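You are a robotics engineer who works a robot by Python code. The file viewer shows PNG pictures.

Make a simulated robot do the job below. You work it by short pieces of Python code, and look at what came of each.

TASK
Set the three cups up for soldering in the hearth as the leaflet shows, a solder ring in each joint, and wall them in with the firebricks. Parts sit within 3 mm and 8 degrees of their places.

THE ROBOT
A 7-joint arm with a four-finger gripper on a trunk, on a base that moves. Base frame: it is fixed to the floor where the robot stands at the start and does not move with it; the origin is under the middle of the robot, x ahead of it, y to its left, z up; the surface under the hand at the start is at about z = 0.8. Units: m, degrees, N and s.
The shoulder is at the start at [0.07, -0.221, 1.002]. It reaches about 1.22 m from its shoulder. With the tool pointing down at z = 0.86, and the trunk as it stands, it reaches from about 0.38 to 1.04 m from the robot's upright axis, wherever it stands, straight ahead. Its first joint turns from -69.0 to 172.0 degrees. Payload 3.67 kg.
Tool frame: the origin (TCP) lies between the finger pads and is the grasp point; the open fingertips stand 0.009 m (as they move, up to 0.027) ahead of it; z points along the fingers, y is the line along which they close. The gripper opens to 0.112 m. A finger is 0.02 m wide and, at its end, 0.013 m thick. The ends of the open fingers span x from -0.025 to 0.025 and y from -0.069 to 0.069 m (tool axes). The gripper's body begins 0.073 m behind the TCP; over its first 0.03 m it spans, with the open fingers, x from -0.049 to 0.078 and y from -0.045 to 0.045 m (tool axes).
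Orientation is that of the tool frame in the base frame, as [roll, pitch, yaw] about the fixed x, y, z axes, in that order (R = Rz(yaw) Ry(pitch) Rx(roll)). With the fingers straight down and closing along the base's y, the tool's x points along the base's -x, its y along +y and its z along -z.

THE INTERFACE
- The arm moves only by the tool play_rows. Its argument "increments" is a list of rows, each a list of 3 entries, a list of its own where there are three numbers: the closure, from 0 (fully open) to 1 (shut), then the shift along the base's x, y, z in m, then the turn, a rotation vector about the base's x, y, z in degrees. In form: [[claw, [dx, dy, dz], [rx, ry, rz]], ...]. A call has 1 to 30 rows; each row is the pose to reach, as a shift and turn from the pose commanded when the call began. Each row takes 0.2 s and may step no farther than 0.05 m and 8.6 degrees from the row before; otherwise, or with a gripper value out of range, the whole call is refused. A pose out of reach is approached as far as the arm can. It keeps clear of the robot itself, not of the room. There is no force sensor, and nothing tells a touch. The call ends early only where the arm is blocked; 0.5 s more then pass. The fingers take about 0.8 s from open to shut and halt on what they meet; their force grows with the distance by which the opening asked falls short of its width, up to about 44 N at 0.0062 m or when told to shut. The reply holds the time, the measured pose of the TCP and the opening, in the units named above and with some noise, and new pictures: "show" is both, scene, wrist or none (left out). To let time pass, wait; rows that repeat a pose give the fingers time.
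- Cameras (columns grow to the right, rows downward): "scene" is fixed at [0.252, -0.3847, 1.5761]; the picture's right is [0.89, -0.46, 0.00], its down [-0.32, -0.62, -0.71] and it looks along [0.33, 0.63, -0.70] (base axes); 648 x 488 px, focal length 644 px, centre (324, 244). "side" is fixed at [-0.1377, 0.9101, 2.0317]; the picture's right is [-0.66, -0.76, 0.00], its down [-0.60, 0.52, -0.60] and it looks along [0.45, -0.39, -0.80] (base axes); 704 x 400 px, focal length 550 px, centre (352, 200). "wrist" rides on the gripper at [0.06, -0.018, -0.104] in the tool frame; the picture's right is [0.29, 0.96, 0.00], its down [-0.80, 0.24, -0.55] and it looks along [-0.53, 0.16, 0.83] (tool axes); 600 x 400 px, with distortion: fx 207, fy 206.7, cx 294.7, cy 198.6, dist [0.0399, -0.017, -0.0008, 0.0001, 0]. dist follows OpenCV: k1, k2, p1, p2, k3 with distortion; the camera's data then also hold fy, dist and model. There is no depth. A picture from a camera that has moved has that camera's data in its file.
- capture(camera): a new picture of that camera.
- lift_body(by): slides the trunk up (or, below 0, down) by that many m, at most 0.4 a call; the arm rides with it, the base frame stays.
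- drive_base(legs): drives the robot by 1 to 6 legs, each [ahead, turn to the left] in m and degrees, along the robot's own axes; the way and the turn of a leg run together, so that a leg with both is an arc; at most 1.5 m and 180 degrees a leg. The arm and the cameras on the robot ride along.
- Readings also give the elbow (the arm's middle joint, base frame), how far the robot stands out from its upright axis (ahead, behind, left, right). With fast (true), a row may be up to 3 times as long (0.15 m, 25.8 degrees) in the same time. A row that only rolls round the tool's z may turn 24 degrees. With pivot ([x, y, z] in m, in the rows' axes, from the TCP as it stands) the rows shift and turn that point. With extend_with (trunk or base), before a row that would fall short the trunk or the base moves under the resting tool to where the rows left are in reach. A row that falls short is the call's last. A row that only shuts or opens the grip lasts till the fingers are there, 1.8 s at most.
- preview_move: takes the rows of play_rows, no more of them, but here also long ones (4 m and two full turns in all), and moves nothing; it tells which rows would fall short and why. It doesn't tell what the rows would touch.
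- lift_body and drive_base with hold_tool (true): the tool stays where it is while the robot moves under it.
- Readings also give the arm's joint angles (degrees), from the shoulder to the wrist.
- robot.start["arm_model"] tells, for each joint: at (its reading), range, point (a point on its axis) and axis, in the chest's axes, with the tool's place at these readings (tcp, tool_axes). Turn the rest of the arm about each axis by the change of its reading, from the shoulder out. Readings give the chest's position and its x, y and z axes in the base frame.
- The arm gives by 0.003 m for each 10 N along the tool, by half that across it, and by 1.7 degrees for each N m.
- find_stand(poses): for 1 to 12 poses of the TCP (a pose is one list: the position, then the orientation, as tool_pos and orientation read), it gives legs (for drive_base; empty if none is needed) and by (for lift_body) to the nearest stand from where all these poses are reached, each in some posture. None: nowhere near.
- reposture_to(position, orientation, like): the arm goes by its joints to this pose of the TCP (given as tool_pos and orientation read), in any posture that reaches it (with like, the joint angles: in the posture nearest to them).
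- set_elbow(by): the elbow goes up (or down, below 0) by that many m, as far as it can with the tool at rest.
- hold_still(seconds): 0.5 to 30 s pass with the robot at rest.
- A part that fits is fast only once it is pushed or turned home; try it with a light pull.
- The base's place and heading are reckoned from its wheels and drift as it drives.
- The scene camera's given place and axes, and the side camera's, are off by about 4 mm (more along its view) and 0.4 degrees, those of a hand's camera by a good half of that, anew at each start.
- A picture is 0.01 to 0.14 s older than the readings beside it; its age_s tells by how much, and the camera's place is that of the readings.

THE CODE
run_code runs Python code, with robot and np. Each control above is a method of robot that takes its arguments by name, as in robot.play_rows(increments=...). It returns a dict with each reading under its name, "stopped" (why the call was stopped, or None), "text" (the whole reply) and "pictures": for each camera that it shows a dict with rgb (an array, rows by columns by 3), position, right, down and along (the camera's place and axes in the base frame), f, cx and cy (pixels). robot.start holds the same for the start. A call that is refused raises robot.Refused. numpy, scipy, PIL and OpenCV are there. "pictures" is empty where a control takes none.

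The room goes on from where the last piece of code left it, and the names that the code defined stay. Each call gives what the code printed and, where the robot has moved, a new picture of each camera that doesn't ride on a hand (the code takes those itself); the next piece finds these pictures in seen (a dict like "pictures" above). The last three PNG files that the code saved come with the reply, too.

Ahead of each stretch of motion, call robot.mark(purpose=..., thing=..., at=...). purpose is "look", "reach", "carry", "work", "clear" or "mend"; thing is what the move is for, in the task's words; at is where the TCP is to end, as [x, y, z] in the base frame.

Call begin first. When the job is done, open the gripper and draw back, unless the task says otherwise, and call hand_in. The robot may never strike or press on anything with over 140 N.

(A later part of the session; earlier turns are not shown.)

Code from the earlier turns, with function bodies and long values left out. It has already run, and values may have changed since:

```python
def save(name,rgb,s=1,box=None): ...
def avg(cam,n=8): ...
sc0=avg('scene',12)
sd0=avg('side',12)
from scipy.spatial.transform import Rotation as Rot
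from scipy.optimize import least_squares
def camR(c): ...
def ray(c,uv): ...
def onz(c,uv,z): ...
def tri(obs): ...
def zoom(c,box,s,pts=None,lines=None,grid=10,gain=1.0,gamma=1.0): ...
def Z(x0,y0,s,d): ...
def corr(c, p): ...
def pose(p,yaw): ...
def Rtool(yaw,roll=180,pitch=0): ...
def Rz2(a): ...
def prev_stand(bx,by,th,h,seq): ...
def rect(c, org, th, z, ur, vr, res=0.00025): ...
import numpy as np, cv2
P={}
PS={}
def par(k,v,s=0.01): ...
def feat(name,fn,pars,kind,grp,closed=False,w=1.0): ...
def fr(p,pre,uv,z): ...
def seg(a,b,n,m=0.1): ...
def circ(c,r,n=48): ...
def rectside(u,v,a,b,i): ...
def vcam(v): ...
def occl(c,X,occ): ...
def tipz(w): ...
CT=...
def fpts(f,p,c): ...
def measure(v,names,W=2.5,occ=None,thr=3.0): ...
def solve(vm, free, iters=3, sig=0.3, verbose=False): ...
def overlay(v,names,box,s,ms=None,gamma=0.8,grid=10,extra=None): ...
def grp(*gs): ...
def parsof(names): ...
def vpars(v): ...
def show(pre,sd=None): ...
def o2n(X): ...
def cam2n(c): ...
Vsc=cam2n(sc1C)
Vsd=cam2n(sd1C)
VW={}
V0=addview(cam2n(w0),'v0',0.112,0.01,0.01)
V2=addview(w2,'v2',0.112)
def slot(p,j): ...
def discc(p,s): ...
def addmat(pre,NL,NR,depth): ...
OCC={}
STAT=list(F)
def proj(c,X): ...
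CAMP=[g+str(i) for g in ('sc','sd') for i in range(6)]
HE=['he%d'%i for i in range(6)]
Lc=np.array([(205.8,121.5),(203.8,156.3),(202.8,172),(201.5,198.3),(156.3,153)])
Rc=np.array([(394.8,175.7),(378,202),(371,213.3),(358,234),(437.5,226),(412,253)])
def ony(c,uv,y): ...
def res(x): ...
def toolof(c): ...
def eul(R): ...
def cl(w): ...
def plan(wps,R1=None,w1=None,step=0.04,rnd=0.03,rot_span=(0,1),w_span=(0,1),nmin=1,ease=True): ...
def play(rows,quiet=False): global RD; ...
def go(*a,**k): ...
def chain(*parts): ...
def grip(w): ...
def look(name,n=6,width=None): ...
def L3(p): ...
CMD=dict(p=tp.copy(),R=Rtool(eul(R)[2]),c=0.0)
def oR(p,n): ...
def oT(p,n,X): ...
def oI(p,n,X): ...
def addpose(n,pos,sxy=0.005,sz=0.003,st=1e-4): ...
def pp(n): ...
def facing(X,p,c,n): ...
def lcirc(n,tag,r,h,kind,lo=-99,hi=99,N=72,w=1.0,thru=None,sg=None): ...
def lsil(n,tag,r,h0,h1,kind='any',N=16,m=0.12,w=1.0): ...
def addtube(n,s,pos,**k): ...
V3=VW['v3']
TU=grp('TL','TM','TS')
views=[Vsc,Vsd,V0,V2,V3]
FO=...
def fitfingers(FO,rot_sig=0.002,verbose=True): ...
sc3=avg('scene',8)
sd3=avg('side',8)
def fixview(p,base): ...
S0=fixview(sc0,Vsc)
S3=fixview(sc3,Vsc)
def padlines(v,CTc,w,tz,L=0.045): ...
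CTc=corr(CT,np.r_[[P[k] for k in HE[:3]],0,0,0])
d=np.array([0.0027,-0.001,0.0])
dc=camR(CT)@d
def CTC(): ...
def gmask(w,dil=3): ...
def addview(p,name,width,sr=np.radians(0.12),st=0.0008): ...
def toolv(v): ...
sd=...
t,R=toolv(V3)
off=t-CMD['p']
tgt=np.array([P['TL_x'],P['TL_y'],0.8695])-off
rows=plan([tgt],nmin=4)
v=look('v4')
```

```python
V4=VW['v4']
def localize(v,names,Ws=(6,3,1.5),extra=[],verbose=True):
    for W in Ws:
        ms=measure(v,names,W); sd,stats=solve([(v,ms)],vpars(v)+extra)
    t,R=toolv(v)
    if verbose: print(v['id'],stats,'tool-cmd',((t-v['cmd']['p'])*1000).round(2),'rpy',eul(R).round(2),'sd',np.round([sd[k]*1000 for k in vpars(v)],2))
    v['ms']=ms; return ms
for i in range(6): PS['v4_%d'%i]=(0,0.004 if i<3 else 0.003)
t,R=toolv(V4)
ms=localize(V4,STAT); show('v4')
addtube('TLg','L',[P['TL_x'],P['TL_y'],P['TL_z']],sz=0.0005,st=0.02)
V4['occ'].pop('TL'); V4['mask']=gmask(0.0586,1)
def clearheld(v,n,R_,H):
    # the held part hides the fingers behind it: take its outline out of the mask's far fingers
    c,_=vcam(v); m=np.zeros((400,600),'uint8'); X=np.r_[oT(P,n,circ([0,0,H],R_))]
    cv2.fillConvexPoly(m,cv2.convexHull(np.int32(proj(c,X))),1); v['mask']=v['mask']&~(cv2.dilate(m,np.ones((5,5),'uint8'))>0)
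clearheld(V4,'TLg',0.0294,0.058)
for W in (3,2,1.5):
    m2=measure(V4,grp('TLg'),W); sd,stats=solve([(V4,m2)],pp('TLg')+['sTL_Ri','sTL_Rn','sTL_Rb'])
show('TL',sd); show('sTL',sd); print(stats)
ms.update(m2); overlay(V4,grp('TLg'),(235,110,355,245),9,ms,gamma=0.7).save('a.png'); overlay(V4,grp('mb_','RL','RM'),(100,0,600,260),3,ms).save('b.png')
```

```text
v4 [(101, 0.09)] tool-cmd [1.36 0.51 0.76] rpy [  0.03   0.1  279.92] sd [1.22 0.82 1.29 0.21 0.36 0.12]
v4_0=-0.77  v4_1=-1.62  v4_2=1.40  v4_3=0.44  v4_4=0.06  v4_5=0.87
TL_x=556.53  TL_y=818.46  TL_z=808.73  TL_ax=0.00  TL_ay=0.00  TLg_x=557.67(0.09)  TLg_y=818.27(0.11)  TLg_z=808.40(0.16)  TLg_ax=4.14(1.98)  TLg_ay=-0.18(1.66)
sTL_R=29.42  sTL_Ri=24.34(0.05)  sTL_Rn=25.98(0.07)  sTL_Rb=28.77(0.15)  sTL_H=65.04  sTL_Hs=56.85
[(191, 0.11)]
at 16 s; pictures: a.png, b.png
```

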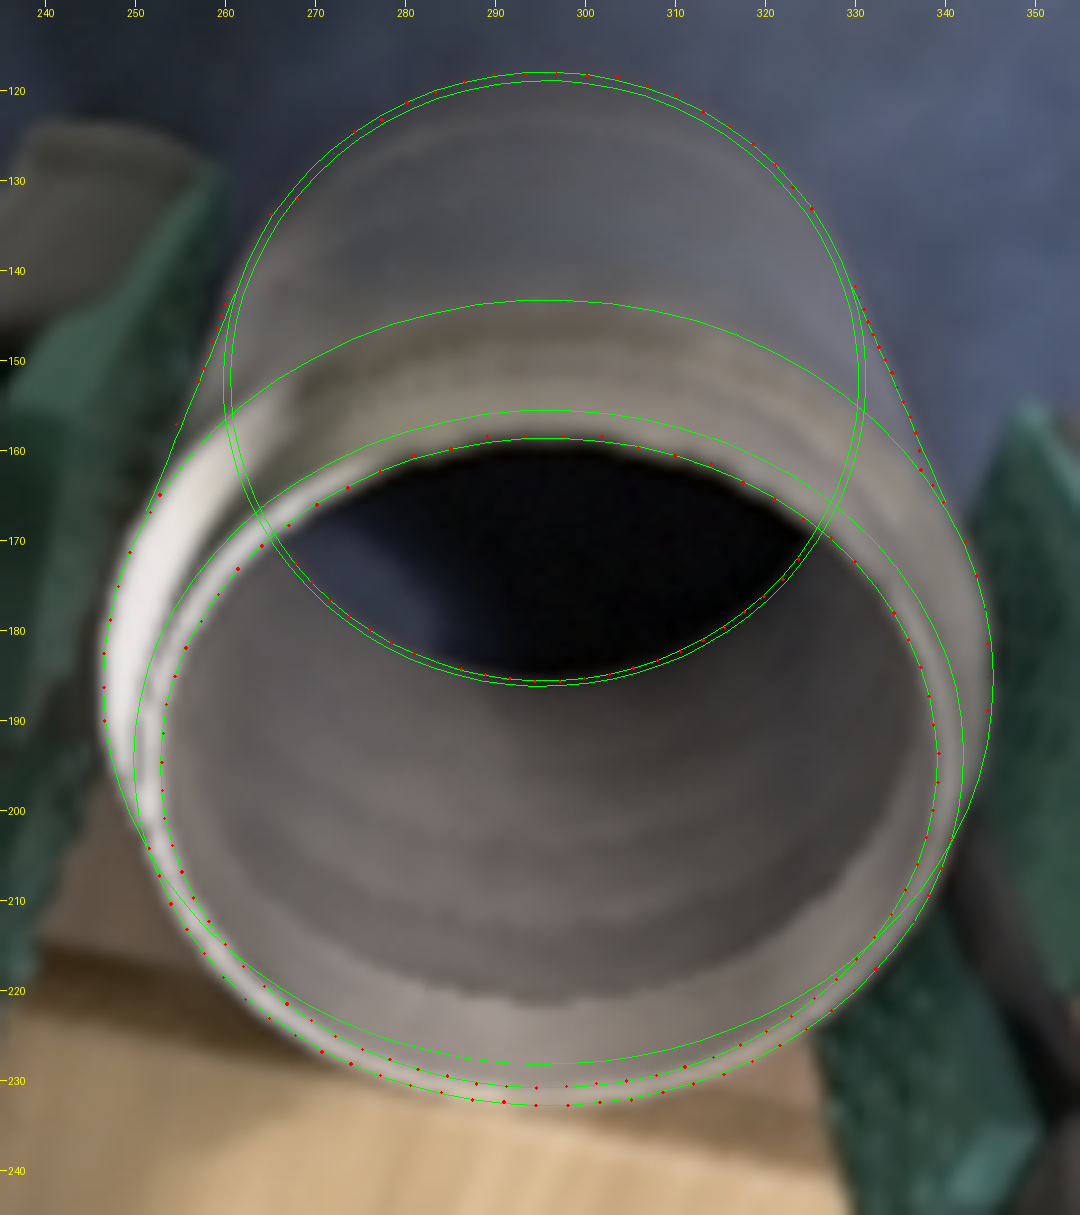

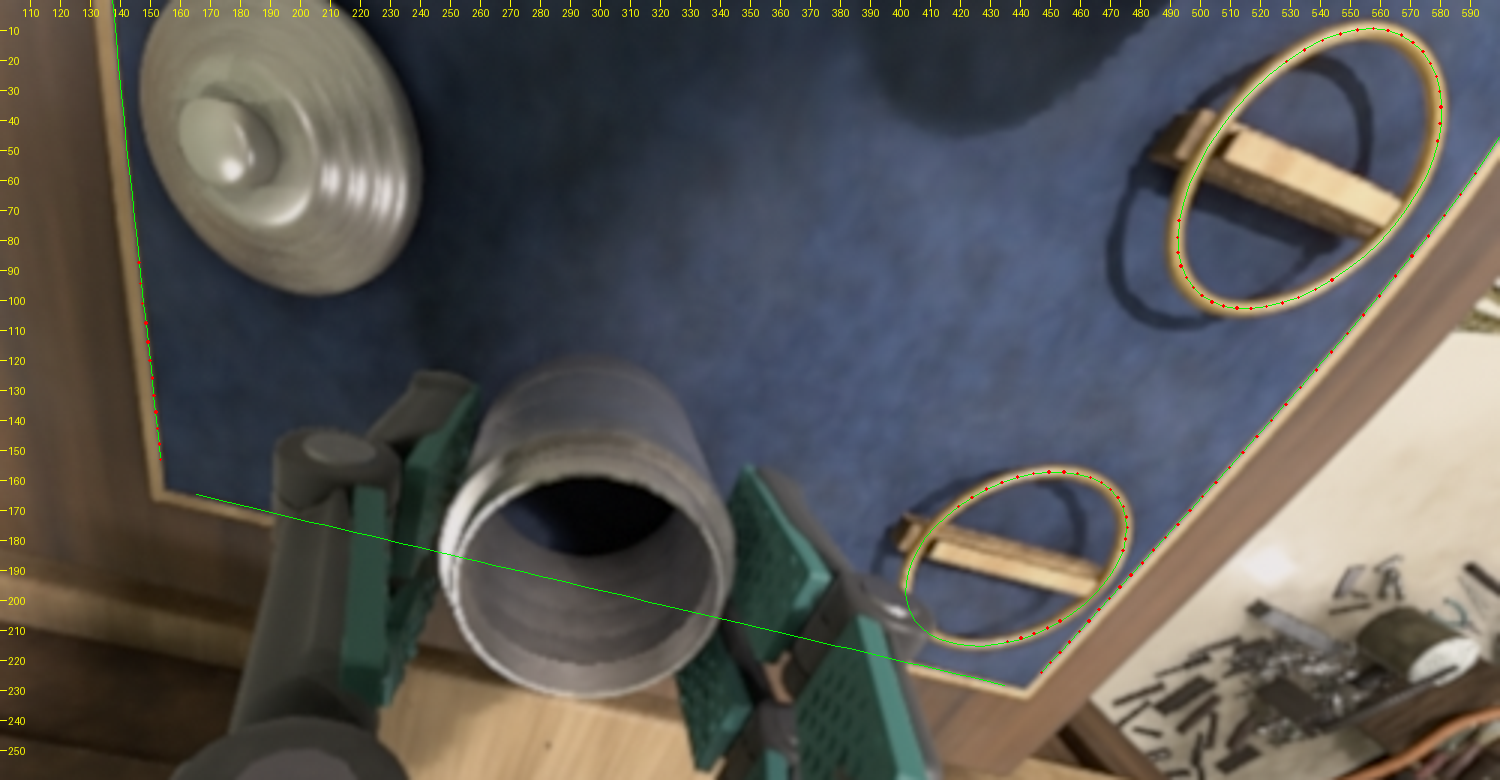

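```python
def inhand(v,n,h=0.0):
    # place of the part's axis point (height h) and its axis, in the hand (x,y,z as the tool's)
    t,R=toolv(v); X=oT(P,n,np.array([[0,0,h]]))[0]; return R.T@(X-t),R.T@oR(P,n)[:,2]
def heldpose(v,n,hp,sxy=0.002,sz=0.0005,st=0.02):
    t,R=toolv(v); X=t+R@hp[0]; a=R@hp[1]
    addpose(n,X,sxy,sz,st); par(n+'_ax',-a[1],st); par(n+'_ay',a[0],st)
hp=inhand(V4,'TLg'); print(hp)
OCC.pop('TL')
D=discc(P,'L'); print(D)
p0=CMD['p'].copy(); hov=np.array([D[0],D[1],D[2]+0.012+hp[0][2]])
robot.mark(purpose='carry',thing='large cup body',at=L3([D[0],D[1],P['h_z']+hp[0][2]]))
go([[p0[0],p0[1],0.965],[hov[0],hov[1],0.965],hov],rnd=0.06)
v=look('v5'); save('a.png',v['rgb'],2)
```

```text
(array([0.0007, 0.0002, 0.0619]), array([ 0.0023,  0.0004, -1.    ]))
[0.5034 0.4487 0.8289]
t 19.7 n 18 pos [0.5035, 0.448, 0.9012] err mm [ 0.1 -0.7 -1.6] ori [-179.9, 0.1, -80.1] w 0.0586 q [146.2, 24.4, 43.5, 127.5, -51.7, -53.5, -13.2] chest z 1.0024
v5 cam-tool - cmd mm [-1.6  -2.08 -0.13] rpy [  0.08   0.28 279.77] cmd [  0.     0.   279.77]
at 20 s; pictures: scene, side, a.png
```

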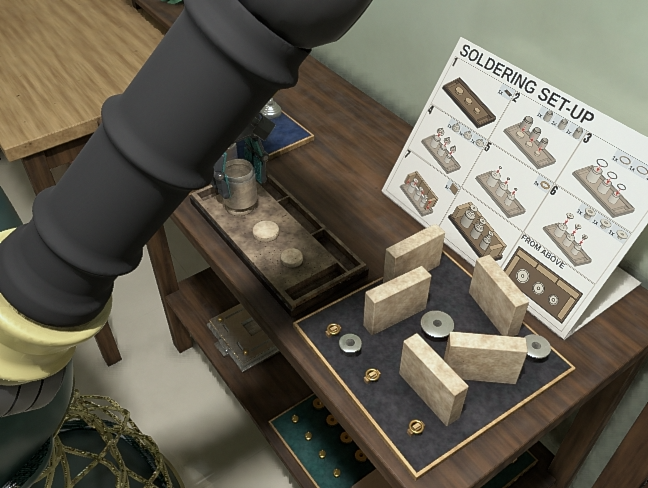

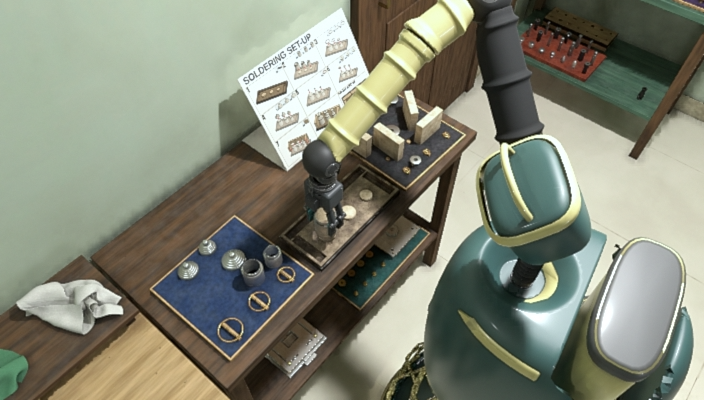

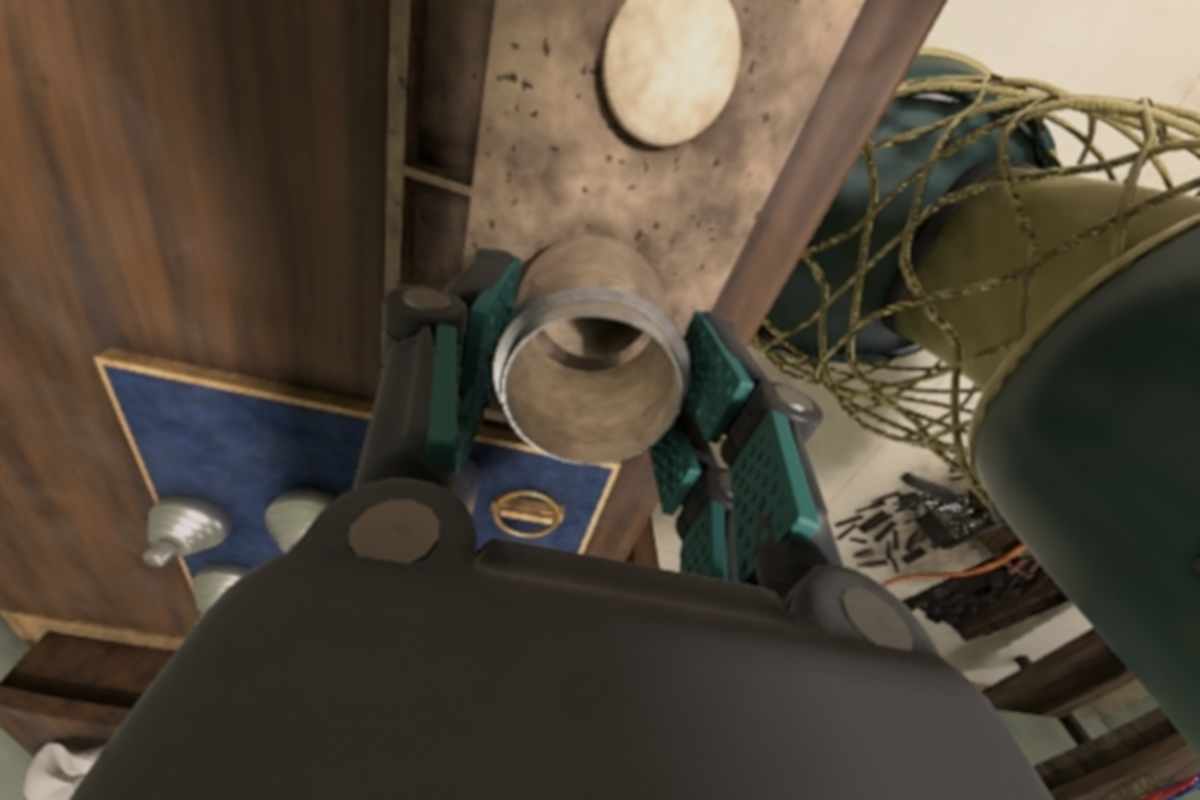

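```python
V5=VW['v5']
for i in range(6): PS['v5_%d'%i]=(0,0.0025 if i<3 else 0.001)
t,R=toolv(V5); X=t+R@hp[0]
V5['occ']['TLh']=('cyl',X[0],X[1],0.0325,X[2]-0.001,X[2]+0.066); V5['mask']=gmask(0.0586,3)
ms=localize(V5,STAT)
HEARTH=grp('hout','discL','discM','discS',*['slot%d'%j for j in range(5)])
V4['occ']['TL']=('cyl',P['TLg_x'],P['TLg_y'],0.033,0.808,0.875)
for i in range(6): PS['v4_%d'%i]=(0,0.0025 if i<3 else 0.001)
GV=[(Vsc,STAT+TU),(Vsd,STAT+TU),(V0,STAT+TU),(V2,STAT+TU),(V3,STAT+TU),(V4,STAT),(V5,STAT)]
Vsc['wt']=0.5; Vsd['wt']=0.3; V0['wt']=0.5
def globalfit(Ws=(1.5,),fixed=()):
    for W in Ws:
        vm=[(v,measure(v,n,W)) for v,n in GV]
        allf=sorted({k for v,m in vm for k in m})
        fr_=[k for k in parsof(allf) if k not in fixed]+CAMP+sum([vpars(v) for v,n in GV if 'id' in v],[])+HE
        sd,stats=solve(vm,fr_)
    print(stats); return sd
sd=globalfit((2,1.5)); show('h',sd)
for v,n in GV[3:]:
    t,R=toolv(v); print(v['id'],'tool-cmd',((t-v['cmd']['p'])*1000).round(2) if 'cmd' in v else '',eul(R).round(2),np.round([P[k]*1000 for k in vpars(v)],1))
addtube('TLh','L',X); heldpose(V5,'TLh',hp)
ms=measure(V5,STAT,1.5)
V5h=dict(V5); V5h['mask']=gmask(0.0586,1); clearheld(V5h,'TLh',0.0294,0.058)
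for W in (2,1.5):
    m2=measure(V5h,grp('TLh'),W); sd,stats=solve([(V5h,m2)],pp('TLh'))
show('TLh',sd); print(inhand(V5,'TLh'),'bottom-disc',(oT(P,'TLh',np.zeros((1,3)))[0]-discc(P,'L'))*1000)
ms.update(m2); overlay(V5,STAT,(30,0,480,290),3,ms).save('a.png'); overlay(V5,grp('TLh','discL'),(235,110,355,245),9,ms,gamma=0.7).save('b.png'); overlay(V5,HEARTH,(280,0,390,90),12,ms).save('c.png')
```

```text
v5 [(200, 0.28)] tool-cmd [ 2.4  -0.64 -0.93] rpy [ -0.1    0.1  279.97] sd [0.71 0.41 0.46 0.11 0.16 0.09]
[(1839, 0.09), (1875, 0.16), (1421, 0.13), (1261, 0.14), (310, 0.09), (102, 0.06), (200, 0.14)]
he0=1.45(1.23)  he1=0.39(1.63)  he2=-2.22(1.94)  he3=-0.90(0.52)  he4=-3.63(0.50)  he5=-1.59(0.53)  h_x=534.01(0.83)  h_y=372.50(0.76)  h_th=9.65(0.12)  h_z=820.21(0.23)  h_a=72.43(0.14)  h_b=162.26(0.30)  h_ub=53.35(0.11)  h_pv=104.96(0.21)  h_sl=50.60(0.11)  h_sw=12.69(0.03)  h_us=-13.69(0.13)  h_vs=142.87(0.26)  h_du=-18.65(0.08)  h_dvL=79.62(0.18)  h_dvM=-5.17(0.09)  h_dvS=-82.33(0.18)  h_drL=25.82(0.08)  h_drM=21.81(0.05)  h_drS=17.54(0.08)  h_dh=8.77(0.12)
v2 tool-cmd  [ -0.13   0.15 198.06] [ 2.9  0.9 -0.3  0.7 -0.5 -1.1]
v3 tool-cmd [ 0.12 -0.24  0.5 ] [  0.06   0.13 279.77] [-1.7  1.   0.4 -0.4 -0.7  0.5]
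v4 tool-cmd [ 1.62 -0.01  1.07] [ -0.01   0.2  279.76] [ 1.  -0.2 -1.1  0.6 -0.5  0.3]
v5 tool-cmd [ 0.46 -0.98 -0.93] [  0.02   0.12 279.86] [-2.5 -2.4  0.4 -2.6 -0.1  0.7]
TLh_x=504.44(0.09)  TLh_y=446.85(0.08)  TLh_z=839.68(0.09)  TLh_ax=4.35(1.16)  TLh_ay=1.28(1.47)
(array([ 0.0011, -0.0004,  0.0622]), array([ 0.0025, -0.0009, -1.    ])) bottom-disc [ 2.1681 -1.0205 10.6978]
at 20 s; pictures: a.png, b.png, c.png
```

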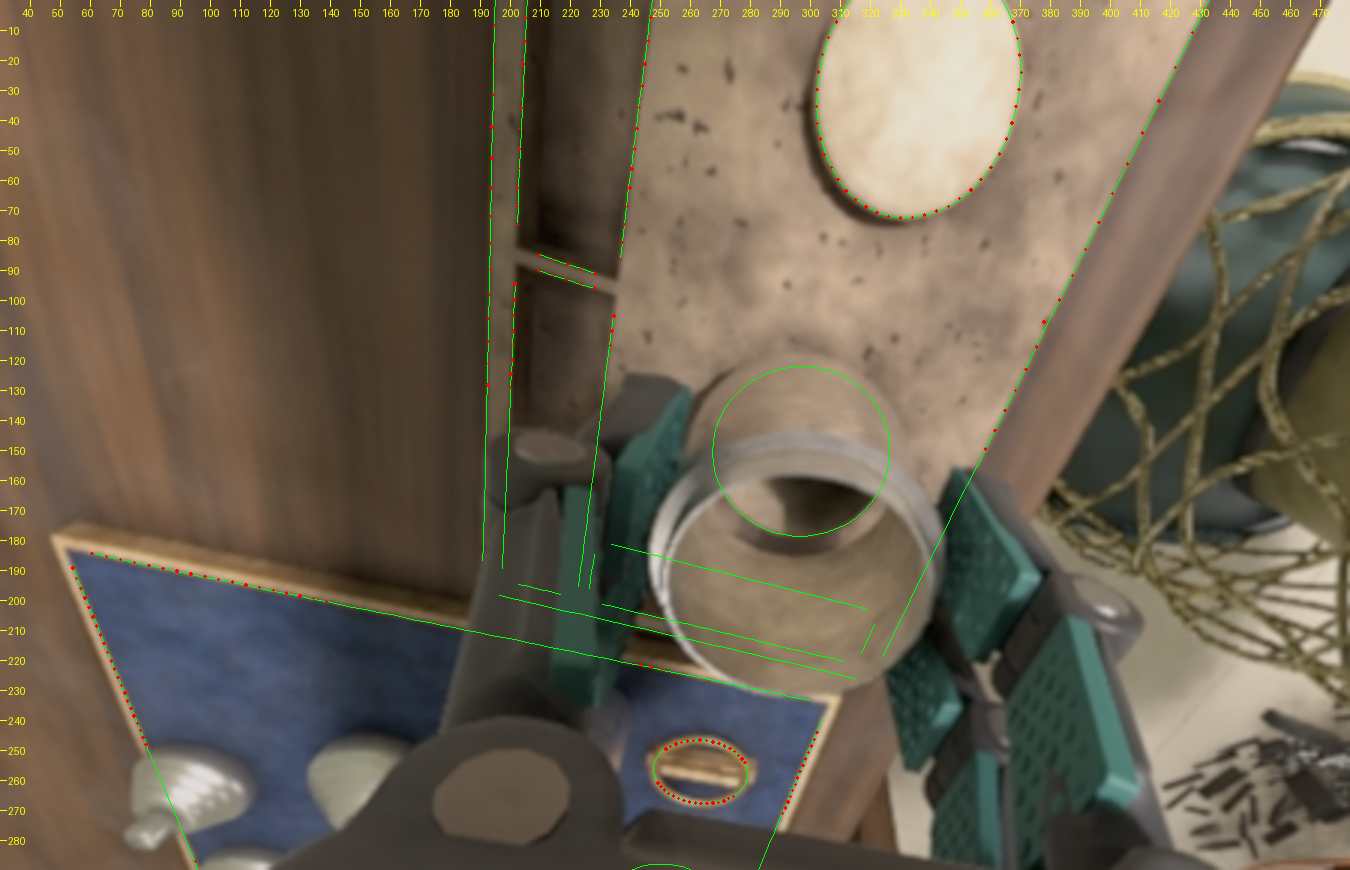

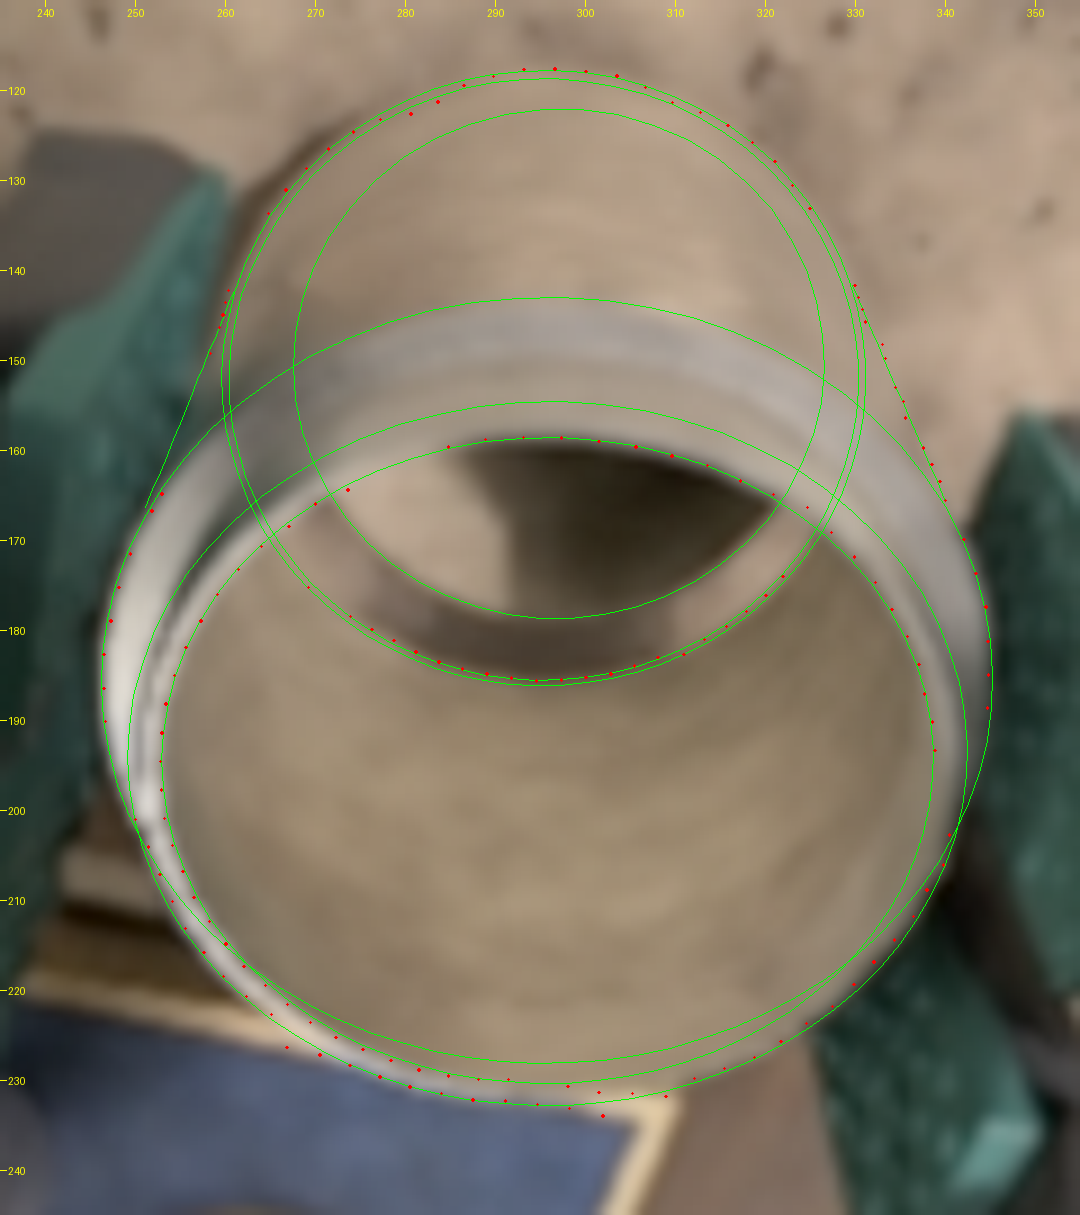

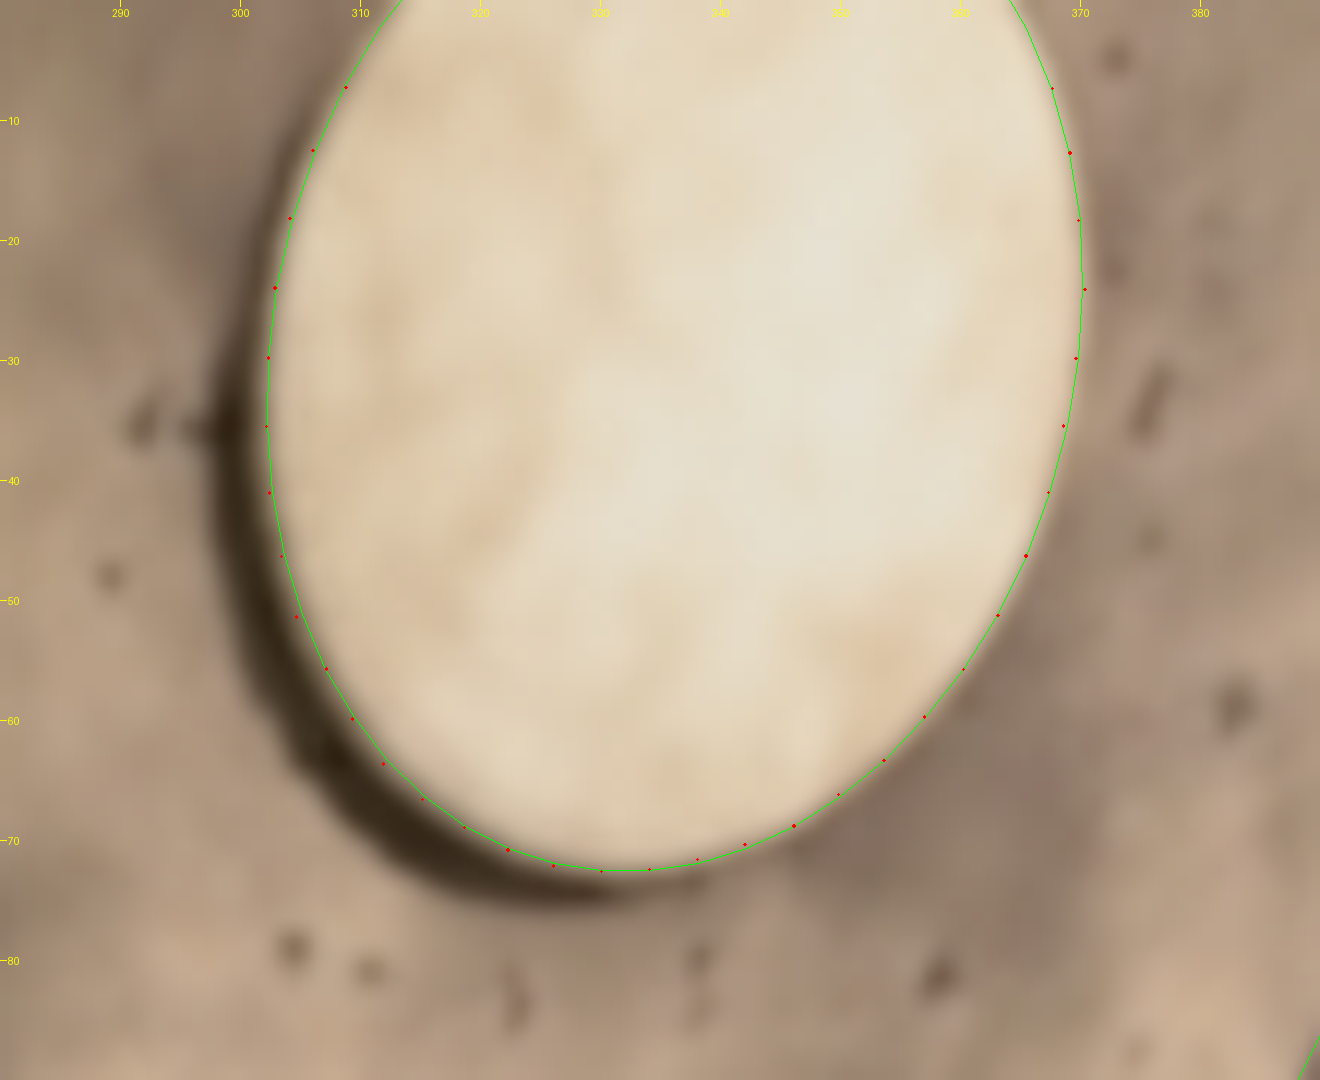

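```python
def look(name,n=6,width=None):
    p=avg('wrist',n); tp,R=toolof(p); rd=np.array(RD['tool_pos'])
    t=0.45*CMD['p']+0.4*rd+0.15*tp; Rc=Rot.concatenate([CMD['R'],Rot.from_euler('xyz',RD['orientation'],degrees=True),Rot.from_matrix(R)]).mean([0.3,0.4,0.3]).as_matrix()
    p['position']=t+Rc@CT['position']; p['right'],p['down'],p['along']=camR(CT)@Rc.T
    v=addview(p,name,RD['gripper_width'] if width is None else width,np.radians(0.1),0.0008); v['occ']=dict(OCC); v['cmd']=dict(CMD); v['rd']=RD
    return v
TUBE=dict(L=(0.0294,0.065),M=(0.0254,0.057),S=(0.0214,0.049))
def fit_held_tube(v,s,hp,tag,sz=0.0005,pic=True):
    R_,H=TUBE[s]; t,R=toolv(v); X=t+R@hp[0]
    v['occ']['held']=('cyl',X[0],X[1],R_+0.003,X[2]-0.001,X[2]+H+0.001)
    ms=localize(v,STAT,(4,2,1.5))
    n='T'+s+tag; addtube(n,s,X); heldpose(v,n,hp,sz=sz)
    vh=dict(v); vh['occ']={}; vh['mask']=gmask(v['width'],1); clearheld(vh,n,R_,H-0.007)
    for W in (3,2,1.5):
        m2=measure(vh,grp(n),W); sd,stats=solve([(vh,m2)],pp(n))
    h=inhand(v,n); e=oT(P,n,np.zeros((1,3)))[0]-discc(P,s)
    print(n,stats,'in hand',(h[0]*1000).round(2),h[1].round(4),'bottom-disc',(e*1000).round(2),'above hearth',round((P[n+'_z']-P['h_z'])*1000,2))
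    ms.update(m2)
    if pic: overlay(v,grp(n)+HEARTH,(200,60,400,245),6,ms,gamma=0.7).save('a.png')
    return h,e
hp=inhand(V5,'TLh'); e=oT(P,'TLh',np.zeros((1,3)))[0]-discc(P,'L')
p0=CMD['p'].copy(); a=p0-[e[0],e[1],e[2]-0.004]; b=a-[0,0,0.004+P['h_dh']]
play(chain((([a],),dict(nmin=2,ease=False)),(([b],),dict(nmin=3))))
v=look('v6'); hp,e=fit_held_tube(v,'L',hp,'p',sz=0.003)
```

```text
t 21.2 n 5 pos [0.5017, 0.4497, 0.8838] err mm [0.5 0.  0.5] ori [-179.9, 0.0, -80.1] w 0.0586 q [144.9, 23.4, 43.0, 128.1, -53.5, -51.7, -11.6] chest z 1.0023
v6 [(189, 0.16)] tool-cmd [ 0.29 -0.14  1.26] rpy [  0.04   0.16 279.87] sd [0.63 0.35 0.39 0.08 0.13 0.08]
TLp [(162, 0.32)] in hand [ 1.12 -0.68 62.53] [-0.006   0.0037 -1.    ] bottom-disc [ 0.1   0.87 -6.9 ] above hearth 1.86
at 21 s; pictures: scene, side, a.png
```

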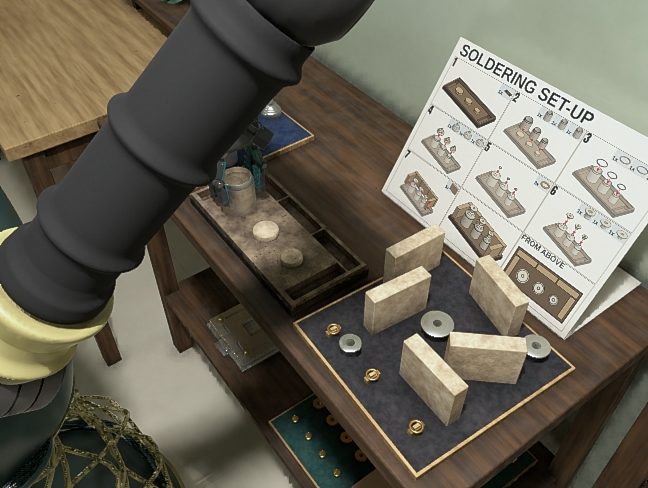

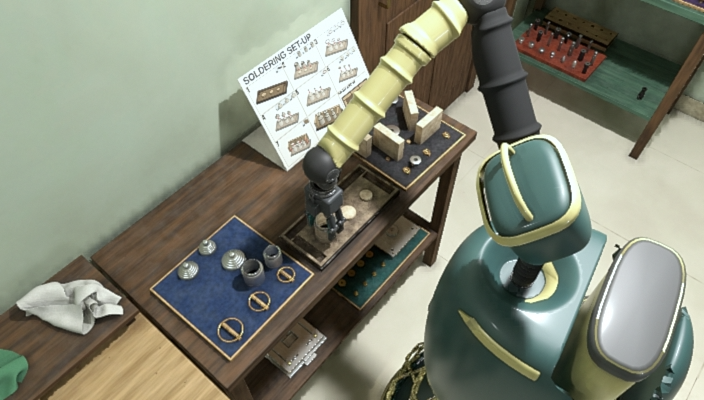

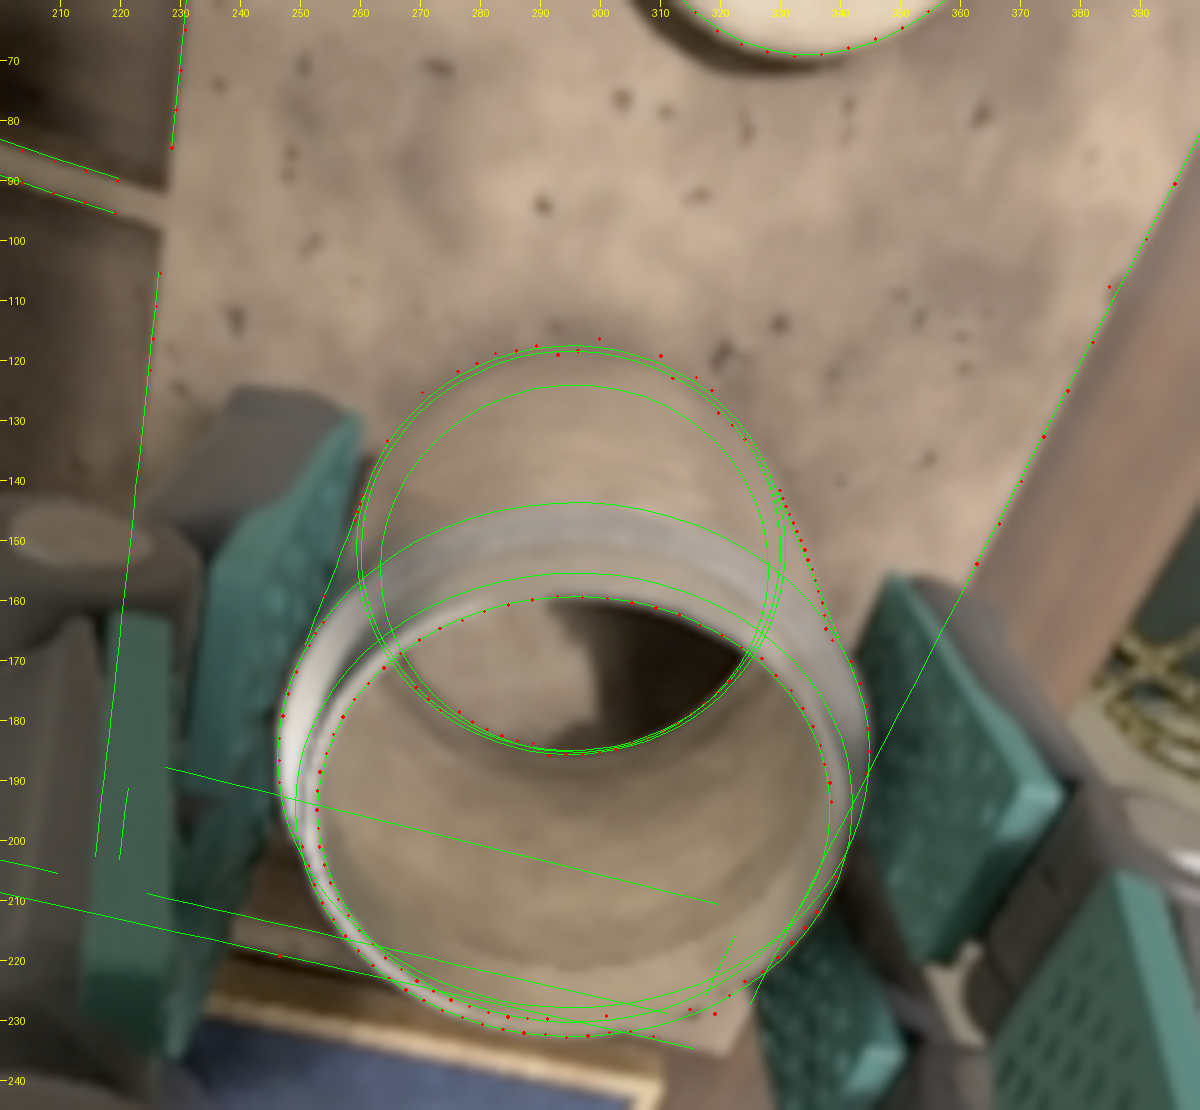

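```python
b=CMD['p']-[0,0,0.0018]
play([(CMD['c'],b,CMD['R']),(cl(0.071),b,CMD['R'])])
v=look('v7'); hp,e=fit_held_tube(v,'L',hp,'1',sz=0.003)
```

```text
t 21.9 n 2 pos [0.503, 0.4496, 0.8825] err mm [ 1.8 -0.1  1. ] ori [-179.9, 0.1, -80.1] w 0.0707 q [144.8, 23.4, 42.9, 128.1, -53.6, -51.5, -11.7] chest z 1.0024
v7 [(189, 0.15)] tool-cmd [ 0.39 -0.13  1.51] rpy [  0.06   0.15 279.9 ] sd [0.61 0.34 0.38 0.08 0.12 0.07]
TL1 [(173, 0.29)] in hand [ 1.41 -0.44 62.07] [ 0.0016 -0.0013 -1.    ] bottom-disc [ 0.04  0.55 -8.  ] above hearth 0.76
at 22 s; pictures: scene, side, a.png
```

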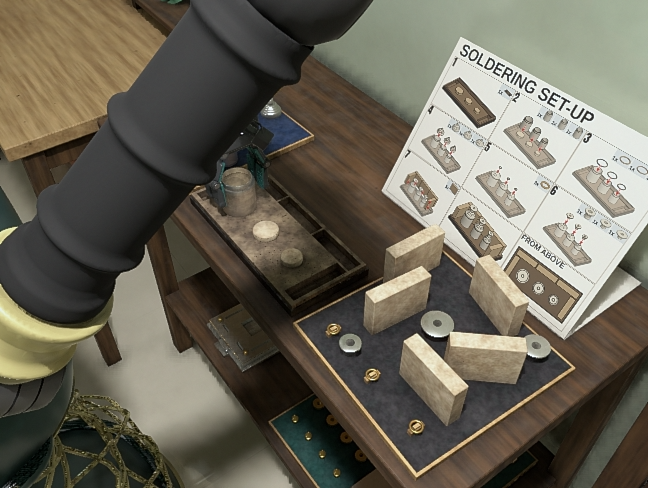

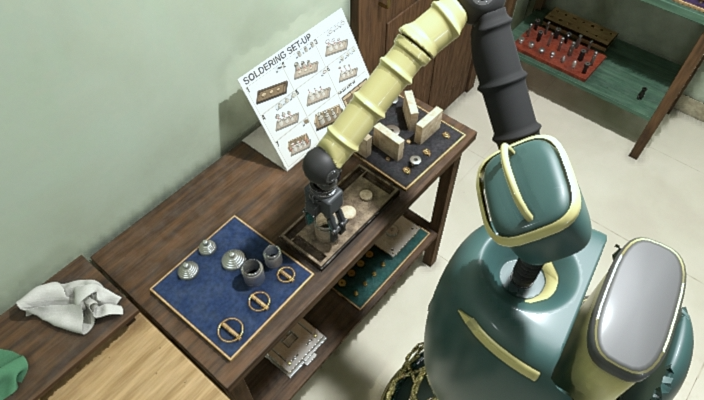

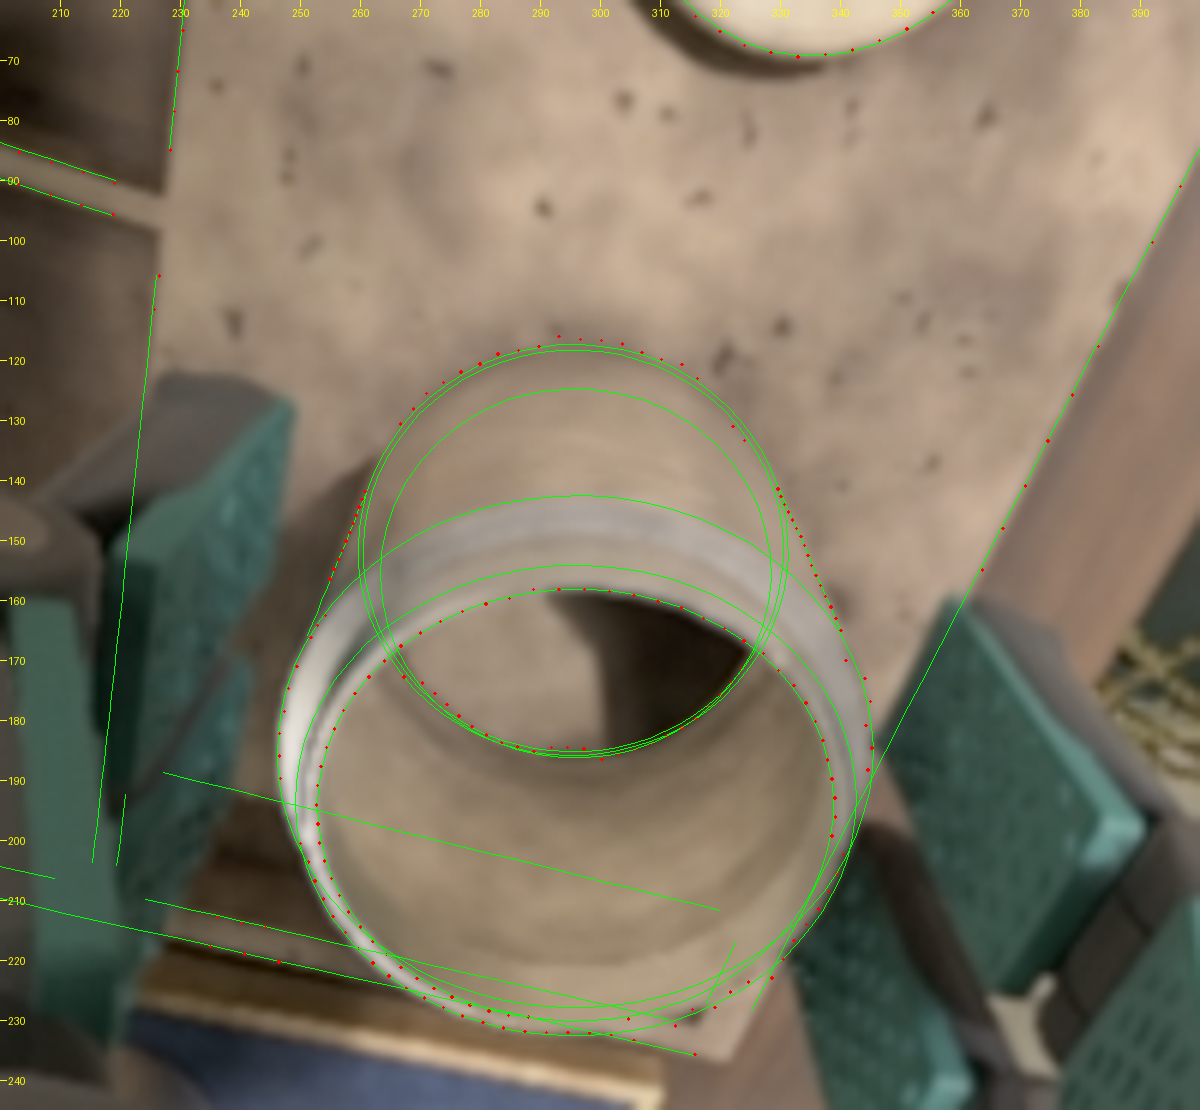

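```python
OCC['TL1']=('cyl',P['TL1_x'],P['TL1_y'],0.033,0.82,0.889)
p0=CMD['p'].copy(); hov=np.array([P['TM_x'],P['TM_y'],0.912])
robot.mark(purpose='clear',thing='large cup body',at=L3([p0[0],p0[1],0.94]))
robot.mark(purpose='reach',thing='middle cup body',at=L3([hov[0],hov[1],0.8645]))
go([[p0[0],p0[1],0.945],[hov[0],hov[1],0.94],hov],rnd=0.03)
v=look('v8'); save('b.png',v['rgb'],2)
ms=localize(v,STAT+grp('TM','TS'),(4,2,1.5))
GV.append((v,STAT+grp('TM','TS'))); 
for s in 'MS':
    for k in ('Ri','Rn'): P['sT%s_%s'%(s,k)]=P['sTL_'+k]-(0.004 if s=='M' else 0.008)
# thin rims are not resolved by the far cameras: use only outlines there
FAR=[k for k in TU if not k.endswith(('.in','.ib','.neck'))]
GV[:4]=[(Vsc,STAT+FAR),(Vsd,STAT+FAR),(V0,STAT+FAR),(V2,STAT+FAR)]
sd=globalfit((2,1.5)); show('TM',sd); show('TS',sd); show('sT',sd); show('he')
t,R=toolv(v); print(t-CMD['p'])
overlay(v,grp('TM','TS'),(230,0,400,215),6,measure(v,grp('TM','TS'),1.5),gamma=0.6).save('a.png')
```

```text
t 24.6 n 11 pos [0.5213, 0.6653, 0.9116] err mm [-0.1 -0.2 -0.4] ori [-179.9, 0.0, -80.1] w 0.0707 q [136.5, 4.6, 53.0, 103.7, -43.7, -58.0, -12.7] chest z 1.0027
v8 [(474, 0.22)] tool-cmd [-0.7  -0.23  0.08] rpy [ -0.03   0.14 279.75] sd [0.38 0.33 0.43 0.08 0.09 0.04]
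[(1542, 0.08), (1564, 0.14), (1203, 0.13), (993, 0.13), (313, 0.09), (103, 0.06), (200, 0.15), (569, 0.09)]
TM_x=521.21(0.57)  TM_y=665.91(0.42)  TM_z=808.56(0.18)  TM_ax=0.00(0.10)  TM_ay=-0.00(0.10)
TS_x=531.17(0.58)  TS_y=600.23(0.40)  TS_z=808.61(0.19)  TS_ax=0.00(0.10)  TS_ay=0.00(0.10)
sTL_R=29.75(0.13)  sTL_Ri=24.49(0.10)  sTL_Rn=26.62(0.13)  sTL_Rb=28.63(0.19)  sTL_H=63.83(0.55)  sTL_Hs=56.02(0.78)  sTM_R=25.84(0.08)  sTM_Ri=20.42(0.06)  sTM_Rn=22.45(0.10)  sTM_Rb=24.80(0.17)  sTM_H=56.46(0.37)  sTM_Hs=48.04(0.65)  sTS_R=21.58(0.12)  sTS_Ri=16.46(0.10)  sTS_Rn=18.36  sTS_Rb=20.76(0.12)  sTS_H=49.39(0.91)  sTS_Hs=40.61(0.91)
he0=2.18  he1=0.08  he2=-2.35  he3=-0.88  he4=-3.41  he5=-1.54
[-0.0006  0.0003  0.0001]
at 25 s; pictures: scene, side, b.png, a.png
```

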